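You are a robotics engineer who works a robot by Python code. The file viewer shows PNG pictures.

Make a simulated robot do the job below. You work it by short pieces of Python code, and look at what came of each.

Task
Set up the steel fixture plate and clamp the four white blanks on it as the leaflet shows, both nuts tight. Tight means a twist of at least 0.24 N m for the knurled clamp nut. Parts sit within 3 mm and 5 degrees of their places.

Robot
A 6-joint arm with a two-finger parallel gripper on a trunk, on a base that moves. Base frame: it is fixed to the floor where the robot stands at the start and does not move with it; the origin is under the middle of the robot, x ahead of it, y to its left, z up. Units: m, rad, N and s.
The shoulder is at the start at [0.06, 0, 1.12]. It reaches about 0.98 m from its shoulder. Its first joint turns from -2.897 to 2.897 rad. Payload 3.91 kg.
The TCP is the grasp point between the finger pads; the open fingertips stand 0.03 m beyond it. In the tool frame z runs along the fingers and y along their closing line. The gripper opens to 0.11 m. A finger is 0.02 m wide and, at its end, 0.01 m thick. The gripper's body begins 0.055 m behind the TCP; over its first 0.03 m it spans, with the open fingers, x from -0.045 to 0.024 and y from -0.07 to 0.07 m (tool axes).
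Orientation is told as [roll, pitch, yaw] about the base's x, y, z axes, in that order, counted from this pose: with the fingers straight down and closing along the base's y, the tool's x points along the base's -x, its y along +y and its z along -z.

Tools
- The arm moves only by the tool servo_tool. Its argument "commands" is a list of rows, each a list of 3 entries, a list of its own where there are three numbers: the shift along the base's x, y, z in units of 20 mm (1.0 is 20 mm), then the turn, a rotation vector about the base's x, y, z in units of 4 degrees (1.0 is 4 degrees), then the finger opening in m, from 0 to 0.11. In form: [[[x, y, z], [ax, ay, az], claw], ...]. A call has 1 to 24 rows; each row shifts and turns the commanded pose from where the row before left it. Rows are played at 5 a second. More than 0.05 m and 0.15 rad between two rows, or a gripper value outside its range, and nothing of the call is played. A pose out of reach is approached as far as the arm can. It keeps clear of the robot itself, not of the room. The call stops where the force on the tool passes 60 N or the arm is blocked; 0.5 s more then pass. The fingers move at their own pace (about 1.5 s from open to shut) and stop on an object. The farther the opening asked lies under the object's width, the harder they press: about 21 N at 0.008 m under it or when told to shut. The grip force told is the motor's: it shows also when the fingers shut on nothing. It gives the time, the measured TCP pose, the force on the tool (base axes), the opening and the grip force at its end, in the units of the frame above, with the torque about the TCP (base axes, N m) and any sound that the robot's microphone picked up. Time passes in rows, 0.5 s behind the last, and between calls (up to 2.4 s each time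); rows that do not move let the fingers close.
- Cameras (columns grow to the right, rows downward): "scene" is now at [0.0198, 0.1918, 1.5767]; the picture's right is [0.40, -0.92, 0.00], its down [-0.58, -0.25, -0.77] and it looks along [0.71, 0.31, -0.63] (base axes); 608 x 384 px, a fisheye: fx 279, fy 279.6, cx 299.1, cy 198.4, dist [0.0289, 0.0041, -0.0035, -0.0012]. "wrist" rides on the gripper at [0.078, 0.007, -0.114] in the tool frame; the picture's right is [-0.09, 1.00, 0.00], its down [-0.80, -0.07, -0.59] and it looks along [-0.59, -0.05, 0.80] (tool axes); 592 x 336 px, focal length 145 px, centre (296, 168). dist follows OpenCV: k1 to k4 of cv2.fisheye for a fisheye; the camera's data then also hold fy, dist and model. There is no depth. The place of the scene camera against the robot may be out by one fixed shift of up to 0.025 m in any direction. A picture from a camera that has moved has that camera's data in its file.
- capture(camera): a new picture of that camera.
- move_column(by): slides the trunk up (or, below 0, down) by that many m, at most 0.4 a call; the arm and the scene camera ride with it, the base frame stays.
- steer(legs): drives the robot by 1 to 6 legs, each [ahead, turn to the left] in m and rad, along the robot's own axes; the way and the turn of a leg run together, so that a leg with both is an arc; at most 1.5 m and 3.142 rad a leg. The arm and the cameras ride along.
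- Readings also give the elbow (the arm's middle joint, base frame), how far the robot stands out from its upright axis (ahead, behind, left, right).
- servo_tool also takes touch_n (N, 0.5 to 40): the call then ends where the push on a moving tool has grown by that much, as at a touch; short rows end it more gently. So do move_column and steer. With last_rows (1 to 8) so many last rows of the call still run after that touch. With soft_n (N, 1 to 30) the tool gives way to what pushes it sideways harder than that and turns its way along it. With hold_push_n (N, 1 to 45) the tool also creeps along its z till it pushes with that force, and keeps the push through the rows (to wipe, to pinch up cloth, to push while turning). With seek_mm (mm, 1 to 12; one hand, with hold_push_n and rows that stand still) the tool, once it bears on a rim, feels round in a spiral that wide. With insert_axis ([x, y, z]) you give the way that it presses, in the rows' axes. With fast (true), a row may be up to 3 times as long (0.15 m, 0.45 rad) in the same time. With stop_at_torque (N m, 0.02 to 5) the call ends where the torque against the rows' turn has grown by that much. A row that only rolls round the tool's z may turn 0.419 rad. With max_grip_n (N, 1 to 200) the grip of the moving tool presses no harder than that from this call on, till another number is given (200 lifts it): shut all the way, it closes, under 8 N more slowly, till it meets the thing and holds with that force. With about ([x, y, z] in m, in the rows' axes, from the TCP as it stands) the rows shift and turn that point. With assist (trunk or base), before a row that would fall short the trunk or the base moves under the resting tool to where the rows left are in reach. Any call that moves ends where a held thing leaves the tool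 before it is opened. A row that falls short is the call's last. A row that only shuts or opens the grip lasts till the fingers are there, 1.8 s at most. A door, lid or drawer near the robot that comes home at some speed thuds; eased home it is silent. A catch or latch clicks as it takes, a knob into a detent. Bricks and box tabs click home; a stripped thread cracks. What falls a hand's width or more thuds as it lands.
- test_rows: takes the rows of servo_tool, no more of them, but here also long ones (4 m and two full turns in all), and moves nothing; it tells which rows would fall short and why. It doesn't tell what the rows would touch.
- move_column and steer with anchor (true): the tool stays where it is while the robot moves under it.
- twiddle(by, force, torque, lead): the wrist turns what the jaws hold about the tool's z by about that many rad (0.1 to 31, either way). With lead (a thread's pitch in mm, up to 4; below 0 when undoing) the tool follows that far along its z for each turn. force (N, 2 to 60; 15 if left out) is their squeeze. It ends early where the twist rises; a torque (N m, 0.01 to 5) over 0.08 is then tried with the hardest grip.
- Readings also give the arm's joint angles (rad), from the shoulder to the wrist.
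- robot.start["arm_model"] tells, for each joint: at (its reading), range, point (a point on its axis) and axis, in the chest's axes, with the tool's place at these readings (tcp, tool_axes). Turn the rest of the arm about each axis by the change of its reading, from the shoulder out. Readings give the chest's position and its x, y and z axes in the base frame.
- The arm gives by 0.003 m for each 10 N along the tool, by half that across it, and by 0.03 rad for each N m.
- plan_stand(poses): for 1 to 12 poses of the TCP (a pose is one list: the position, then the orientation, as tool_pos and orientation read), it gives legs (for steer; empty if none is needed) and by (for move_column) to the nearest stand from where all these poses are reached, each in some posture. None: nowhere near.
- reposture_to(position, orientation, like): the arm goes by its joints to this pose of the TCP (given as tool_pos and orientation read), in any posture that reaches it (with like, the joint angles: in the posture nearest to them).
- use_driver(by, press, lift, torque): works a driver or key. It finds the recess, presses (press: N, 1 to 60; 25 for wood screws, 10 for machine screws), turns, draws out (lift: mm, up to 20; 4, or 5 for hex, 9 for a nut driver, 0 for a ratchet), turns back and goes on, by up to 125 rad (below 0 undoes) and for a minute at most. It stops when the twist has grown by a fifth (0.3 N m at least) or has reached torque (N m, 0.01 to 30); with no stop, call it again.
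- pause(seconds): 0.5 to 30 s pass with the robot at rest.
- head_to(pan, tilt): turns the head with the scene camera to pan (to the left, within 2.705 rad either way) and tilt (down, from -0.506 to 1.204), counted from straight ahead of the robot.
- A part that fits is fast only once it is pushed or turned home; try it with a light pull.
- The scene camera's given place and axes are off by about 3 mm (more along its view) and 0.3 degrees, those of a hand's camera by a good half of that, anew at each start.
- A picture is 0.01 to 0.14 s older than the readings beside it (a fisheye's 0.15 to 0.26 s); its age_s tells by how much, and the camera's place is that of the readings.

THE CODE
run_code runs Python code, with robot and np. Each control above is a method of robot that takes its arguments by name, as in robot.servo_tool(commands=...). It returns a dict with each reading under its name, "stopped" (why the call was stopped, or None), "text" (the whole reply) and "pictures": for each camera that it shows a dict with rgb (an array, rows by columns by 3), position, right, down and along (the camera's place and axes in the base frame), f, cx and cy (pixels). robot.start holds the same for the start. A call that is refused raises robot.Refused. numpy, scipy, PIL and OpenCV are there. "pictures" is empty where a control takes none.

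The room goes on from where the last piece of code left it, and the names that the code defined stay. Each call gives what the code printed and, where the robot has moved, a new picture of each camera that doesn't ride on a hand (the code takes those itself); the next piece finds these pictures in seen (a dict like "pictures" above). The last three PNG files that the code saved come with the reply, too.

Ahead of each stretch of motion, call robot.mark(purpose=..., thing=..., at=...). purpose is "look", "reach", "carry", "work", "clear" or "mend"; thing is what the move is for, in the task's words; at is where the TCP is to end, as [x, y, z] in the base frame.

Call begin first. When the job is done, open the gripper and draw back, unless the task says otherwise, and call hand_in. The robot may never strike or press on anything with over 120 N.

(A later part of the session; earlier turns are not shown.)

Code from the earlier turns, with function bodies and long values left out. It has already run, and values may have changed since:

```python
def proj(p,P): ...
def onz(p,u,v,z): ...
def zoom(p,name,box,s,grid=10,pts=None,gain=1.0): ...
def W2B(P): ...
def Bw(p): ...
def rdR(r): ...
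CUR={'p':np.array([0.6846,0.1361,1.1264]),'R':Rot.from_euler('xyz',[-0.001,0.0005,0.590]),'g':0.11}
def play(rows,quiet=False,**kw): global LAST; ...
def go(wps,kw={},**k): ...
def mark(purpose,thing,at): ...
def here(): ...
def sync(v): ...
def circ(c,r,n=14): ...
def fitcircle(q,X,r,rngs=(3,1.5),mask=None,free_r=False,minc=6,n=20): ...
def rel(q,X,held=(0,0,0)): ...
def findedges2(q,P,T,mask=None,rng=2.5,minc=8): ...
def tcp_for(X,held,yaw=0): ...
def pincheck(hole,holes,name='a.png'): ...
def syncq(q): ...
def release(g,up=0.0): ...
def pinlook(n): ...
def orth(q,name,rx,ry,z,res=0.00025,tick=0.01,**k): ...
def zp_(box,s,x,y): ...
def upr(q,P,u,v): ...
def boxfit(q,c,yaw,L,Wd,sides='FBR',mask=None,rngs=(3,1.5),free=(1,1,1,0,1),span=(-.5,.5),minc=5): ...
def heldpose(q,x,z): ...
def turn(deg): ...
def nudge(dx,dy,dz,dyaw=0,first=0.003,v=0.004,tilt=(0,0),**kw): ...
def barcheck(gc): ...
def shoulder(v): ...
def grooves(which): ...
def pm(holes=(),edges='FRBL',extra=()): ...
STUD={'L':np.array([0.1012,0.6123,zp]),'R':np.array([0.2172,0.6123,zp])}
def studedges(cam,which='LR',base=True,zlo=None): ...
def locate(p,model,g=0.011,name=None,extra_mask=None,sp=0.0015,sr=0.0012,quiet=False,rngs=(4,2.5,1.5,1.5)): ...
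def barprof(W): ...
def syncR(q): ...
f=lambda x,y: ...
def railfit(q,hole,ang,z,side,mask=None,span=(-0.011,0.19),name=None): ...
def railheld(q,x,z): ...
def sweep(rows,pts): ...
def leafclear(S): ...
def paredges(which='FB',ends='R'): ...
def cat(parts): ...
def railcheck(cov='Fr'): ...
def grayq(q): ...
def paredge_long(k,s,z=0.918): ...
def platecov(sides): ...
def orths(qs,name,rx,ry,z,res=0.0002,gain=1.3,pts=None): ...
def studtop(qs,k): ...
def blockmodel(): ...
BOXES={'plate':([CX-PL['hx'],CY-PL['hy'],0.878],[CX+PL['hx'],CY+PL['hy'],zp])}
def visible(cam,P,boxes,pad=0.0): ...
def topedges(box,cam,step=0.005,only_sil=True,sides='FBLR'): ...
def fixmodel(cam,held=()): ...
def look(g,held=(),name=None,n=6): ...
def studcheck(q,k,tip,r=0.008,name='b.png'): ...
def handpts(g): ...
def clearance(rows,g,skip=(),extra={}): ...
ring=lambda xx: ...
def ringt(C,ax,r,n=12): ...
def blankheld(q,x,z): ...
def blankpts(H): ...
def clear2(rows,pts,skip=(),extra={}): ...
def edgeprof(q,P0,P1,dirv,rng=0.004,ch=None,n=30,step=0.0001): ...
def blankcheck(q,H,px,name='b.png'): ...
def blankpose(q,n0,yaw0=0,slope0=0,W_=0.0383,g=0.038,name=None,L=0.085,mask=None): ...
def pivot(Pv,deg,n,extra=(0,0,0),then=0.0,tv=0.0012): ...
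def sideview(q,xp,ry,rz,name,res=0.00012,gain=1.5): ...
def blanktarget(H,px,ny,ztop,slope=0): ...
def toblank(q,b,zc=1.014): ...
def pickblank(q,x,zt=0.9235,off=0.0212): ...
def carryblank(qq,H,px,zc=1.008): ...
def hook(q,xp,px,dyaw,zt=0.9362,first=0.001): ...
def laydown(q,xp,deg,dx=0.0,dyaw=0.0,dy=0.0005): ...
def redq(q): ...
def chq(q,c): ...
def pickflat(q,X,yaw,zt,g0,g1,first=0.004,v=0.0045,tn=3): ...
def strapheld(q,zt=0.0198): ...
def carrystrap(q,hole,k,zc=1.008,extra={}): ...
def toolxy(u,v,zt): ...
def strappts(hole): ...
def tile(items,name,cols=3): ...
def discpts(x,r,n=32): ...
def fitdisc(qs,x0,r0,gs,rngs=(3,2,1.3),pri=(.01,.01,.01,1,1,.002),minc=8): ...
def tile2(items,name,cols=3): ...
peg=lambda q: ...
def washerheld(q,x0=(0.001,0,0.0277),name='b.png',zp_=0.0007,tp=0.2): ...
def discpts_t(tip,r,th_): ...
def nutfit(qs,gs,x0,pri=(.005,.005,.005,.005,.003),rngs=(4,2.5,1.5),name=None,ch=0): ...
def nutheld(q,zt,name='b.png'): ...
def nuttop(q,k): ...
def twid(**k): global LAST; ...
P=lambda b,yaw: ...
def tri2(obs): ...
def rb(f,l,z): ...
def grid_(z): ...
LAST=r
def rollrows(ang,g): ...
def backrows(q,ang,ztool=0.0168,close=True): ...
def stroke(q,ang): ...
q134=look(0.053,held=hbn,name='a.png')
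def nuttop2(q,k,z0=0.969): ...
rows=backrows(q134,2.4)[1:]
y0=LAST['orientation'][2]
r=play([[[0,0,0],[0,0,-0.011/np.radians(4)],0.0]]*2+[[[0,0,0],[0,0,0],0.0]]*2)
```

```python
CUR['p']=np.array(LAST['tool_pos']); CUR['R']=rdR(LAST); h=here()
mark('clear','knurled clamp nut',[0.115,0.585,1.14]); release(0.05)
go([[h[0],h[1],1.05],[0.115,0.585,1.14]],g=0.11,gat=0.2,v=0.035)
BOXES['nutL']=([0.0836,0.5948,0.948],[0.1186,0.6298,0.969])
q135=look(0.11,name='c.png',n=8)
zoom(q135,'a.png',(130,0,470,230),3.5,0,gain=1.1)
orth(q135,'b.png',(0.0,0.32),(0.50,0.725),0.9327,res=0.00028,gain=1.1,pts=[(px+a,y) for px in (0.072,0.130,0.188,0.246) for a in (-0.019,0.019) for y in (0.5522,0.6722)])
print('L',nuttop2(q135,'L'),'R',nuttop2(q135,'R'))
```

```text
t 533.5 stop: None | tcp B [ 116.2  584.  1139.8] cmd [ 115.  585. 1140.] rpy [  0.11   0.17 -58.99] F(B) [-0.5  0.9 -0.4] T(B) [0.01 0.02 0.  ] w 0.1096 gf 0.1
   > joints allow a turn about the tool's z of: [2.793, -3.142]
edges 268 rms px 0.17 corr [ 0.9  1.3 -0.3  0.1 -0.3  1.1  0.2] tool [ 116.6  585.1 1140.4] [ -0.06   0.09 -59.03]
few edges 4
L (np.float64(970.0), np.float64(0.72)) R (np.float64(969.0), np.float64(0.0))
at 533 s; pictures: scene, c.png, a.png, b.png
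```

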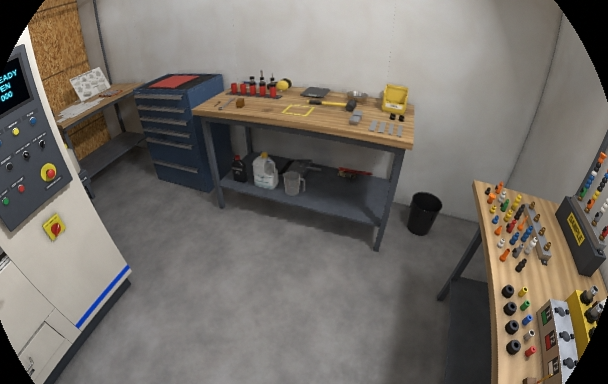

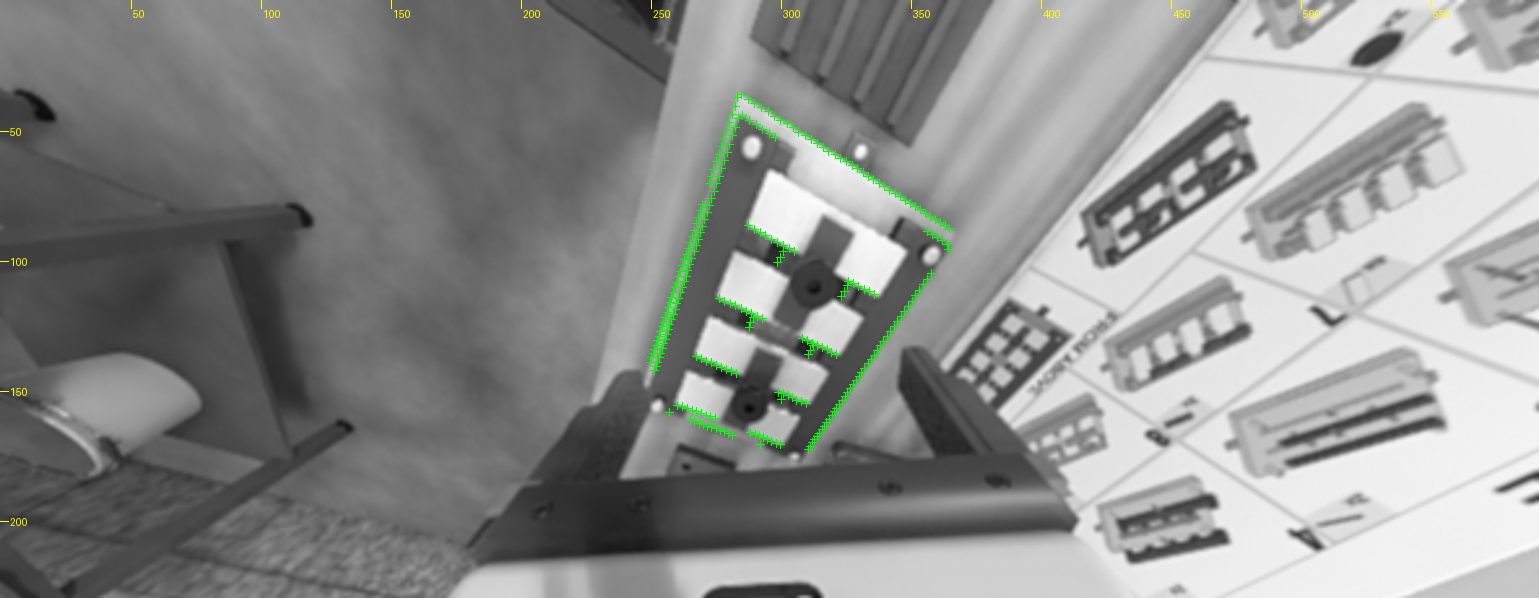

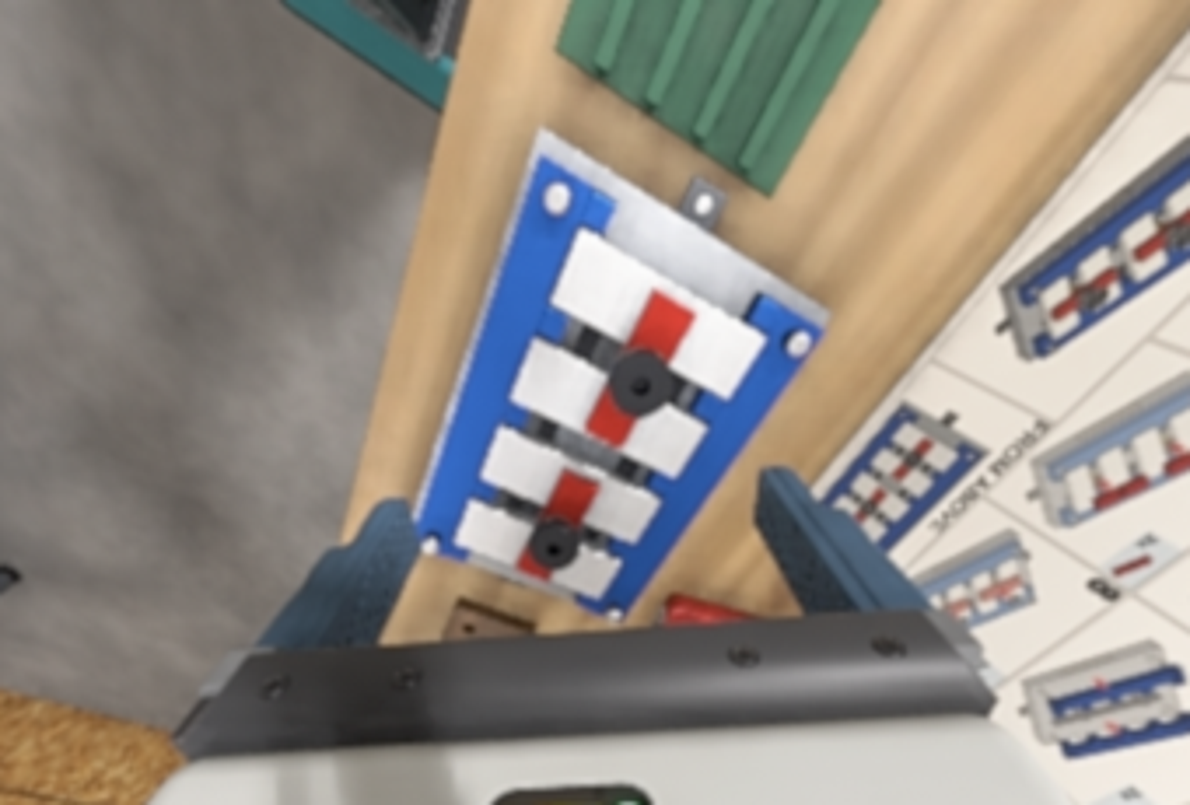

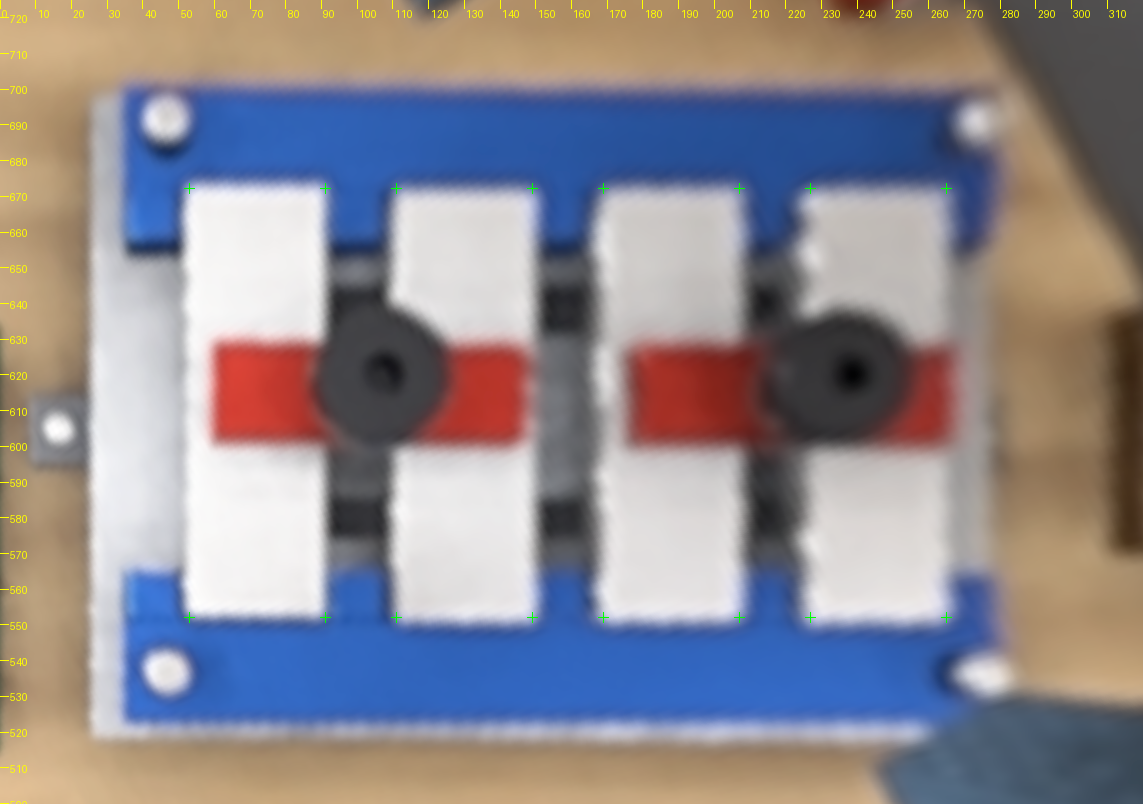

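Request:
hand_in()

```text
Handed in.
```

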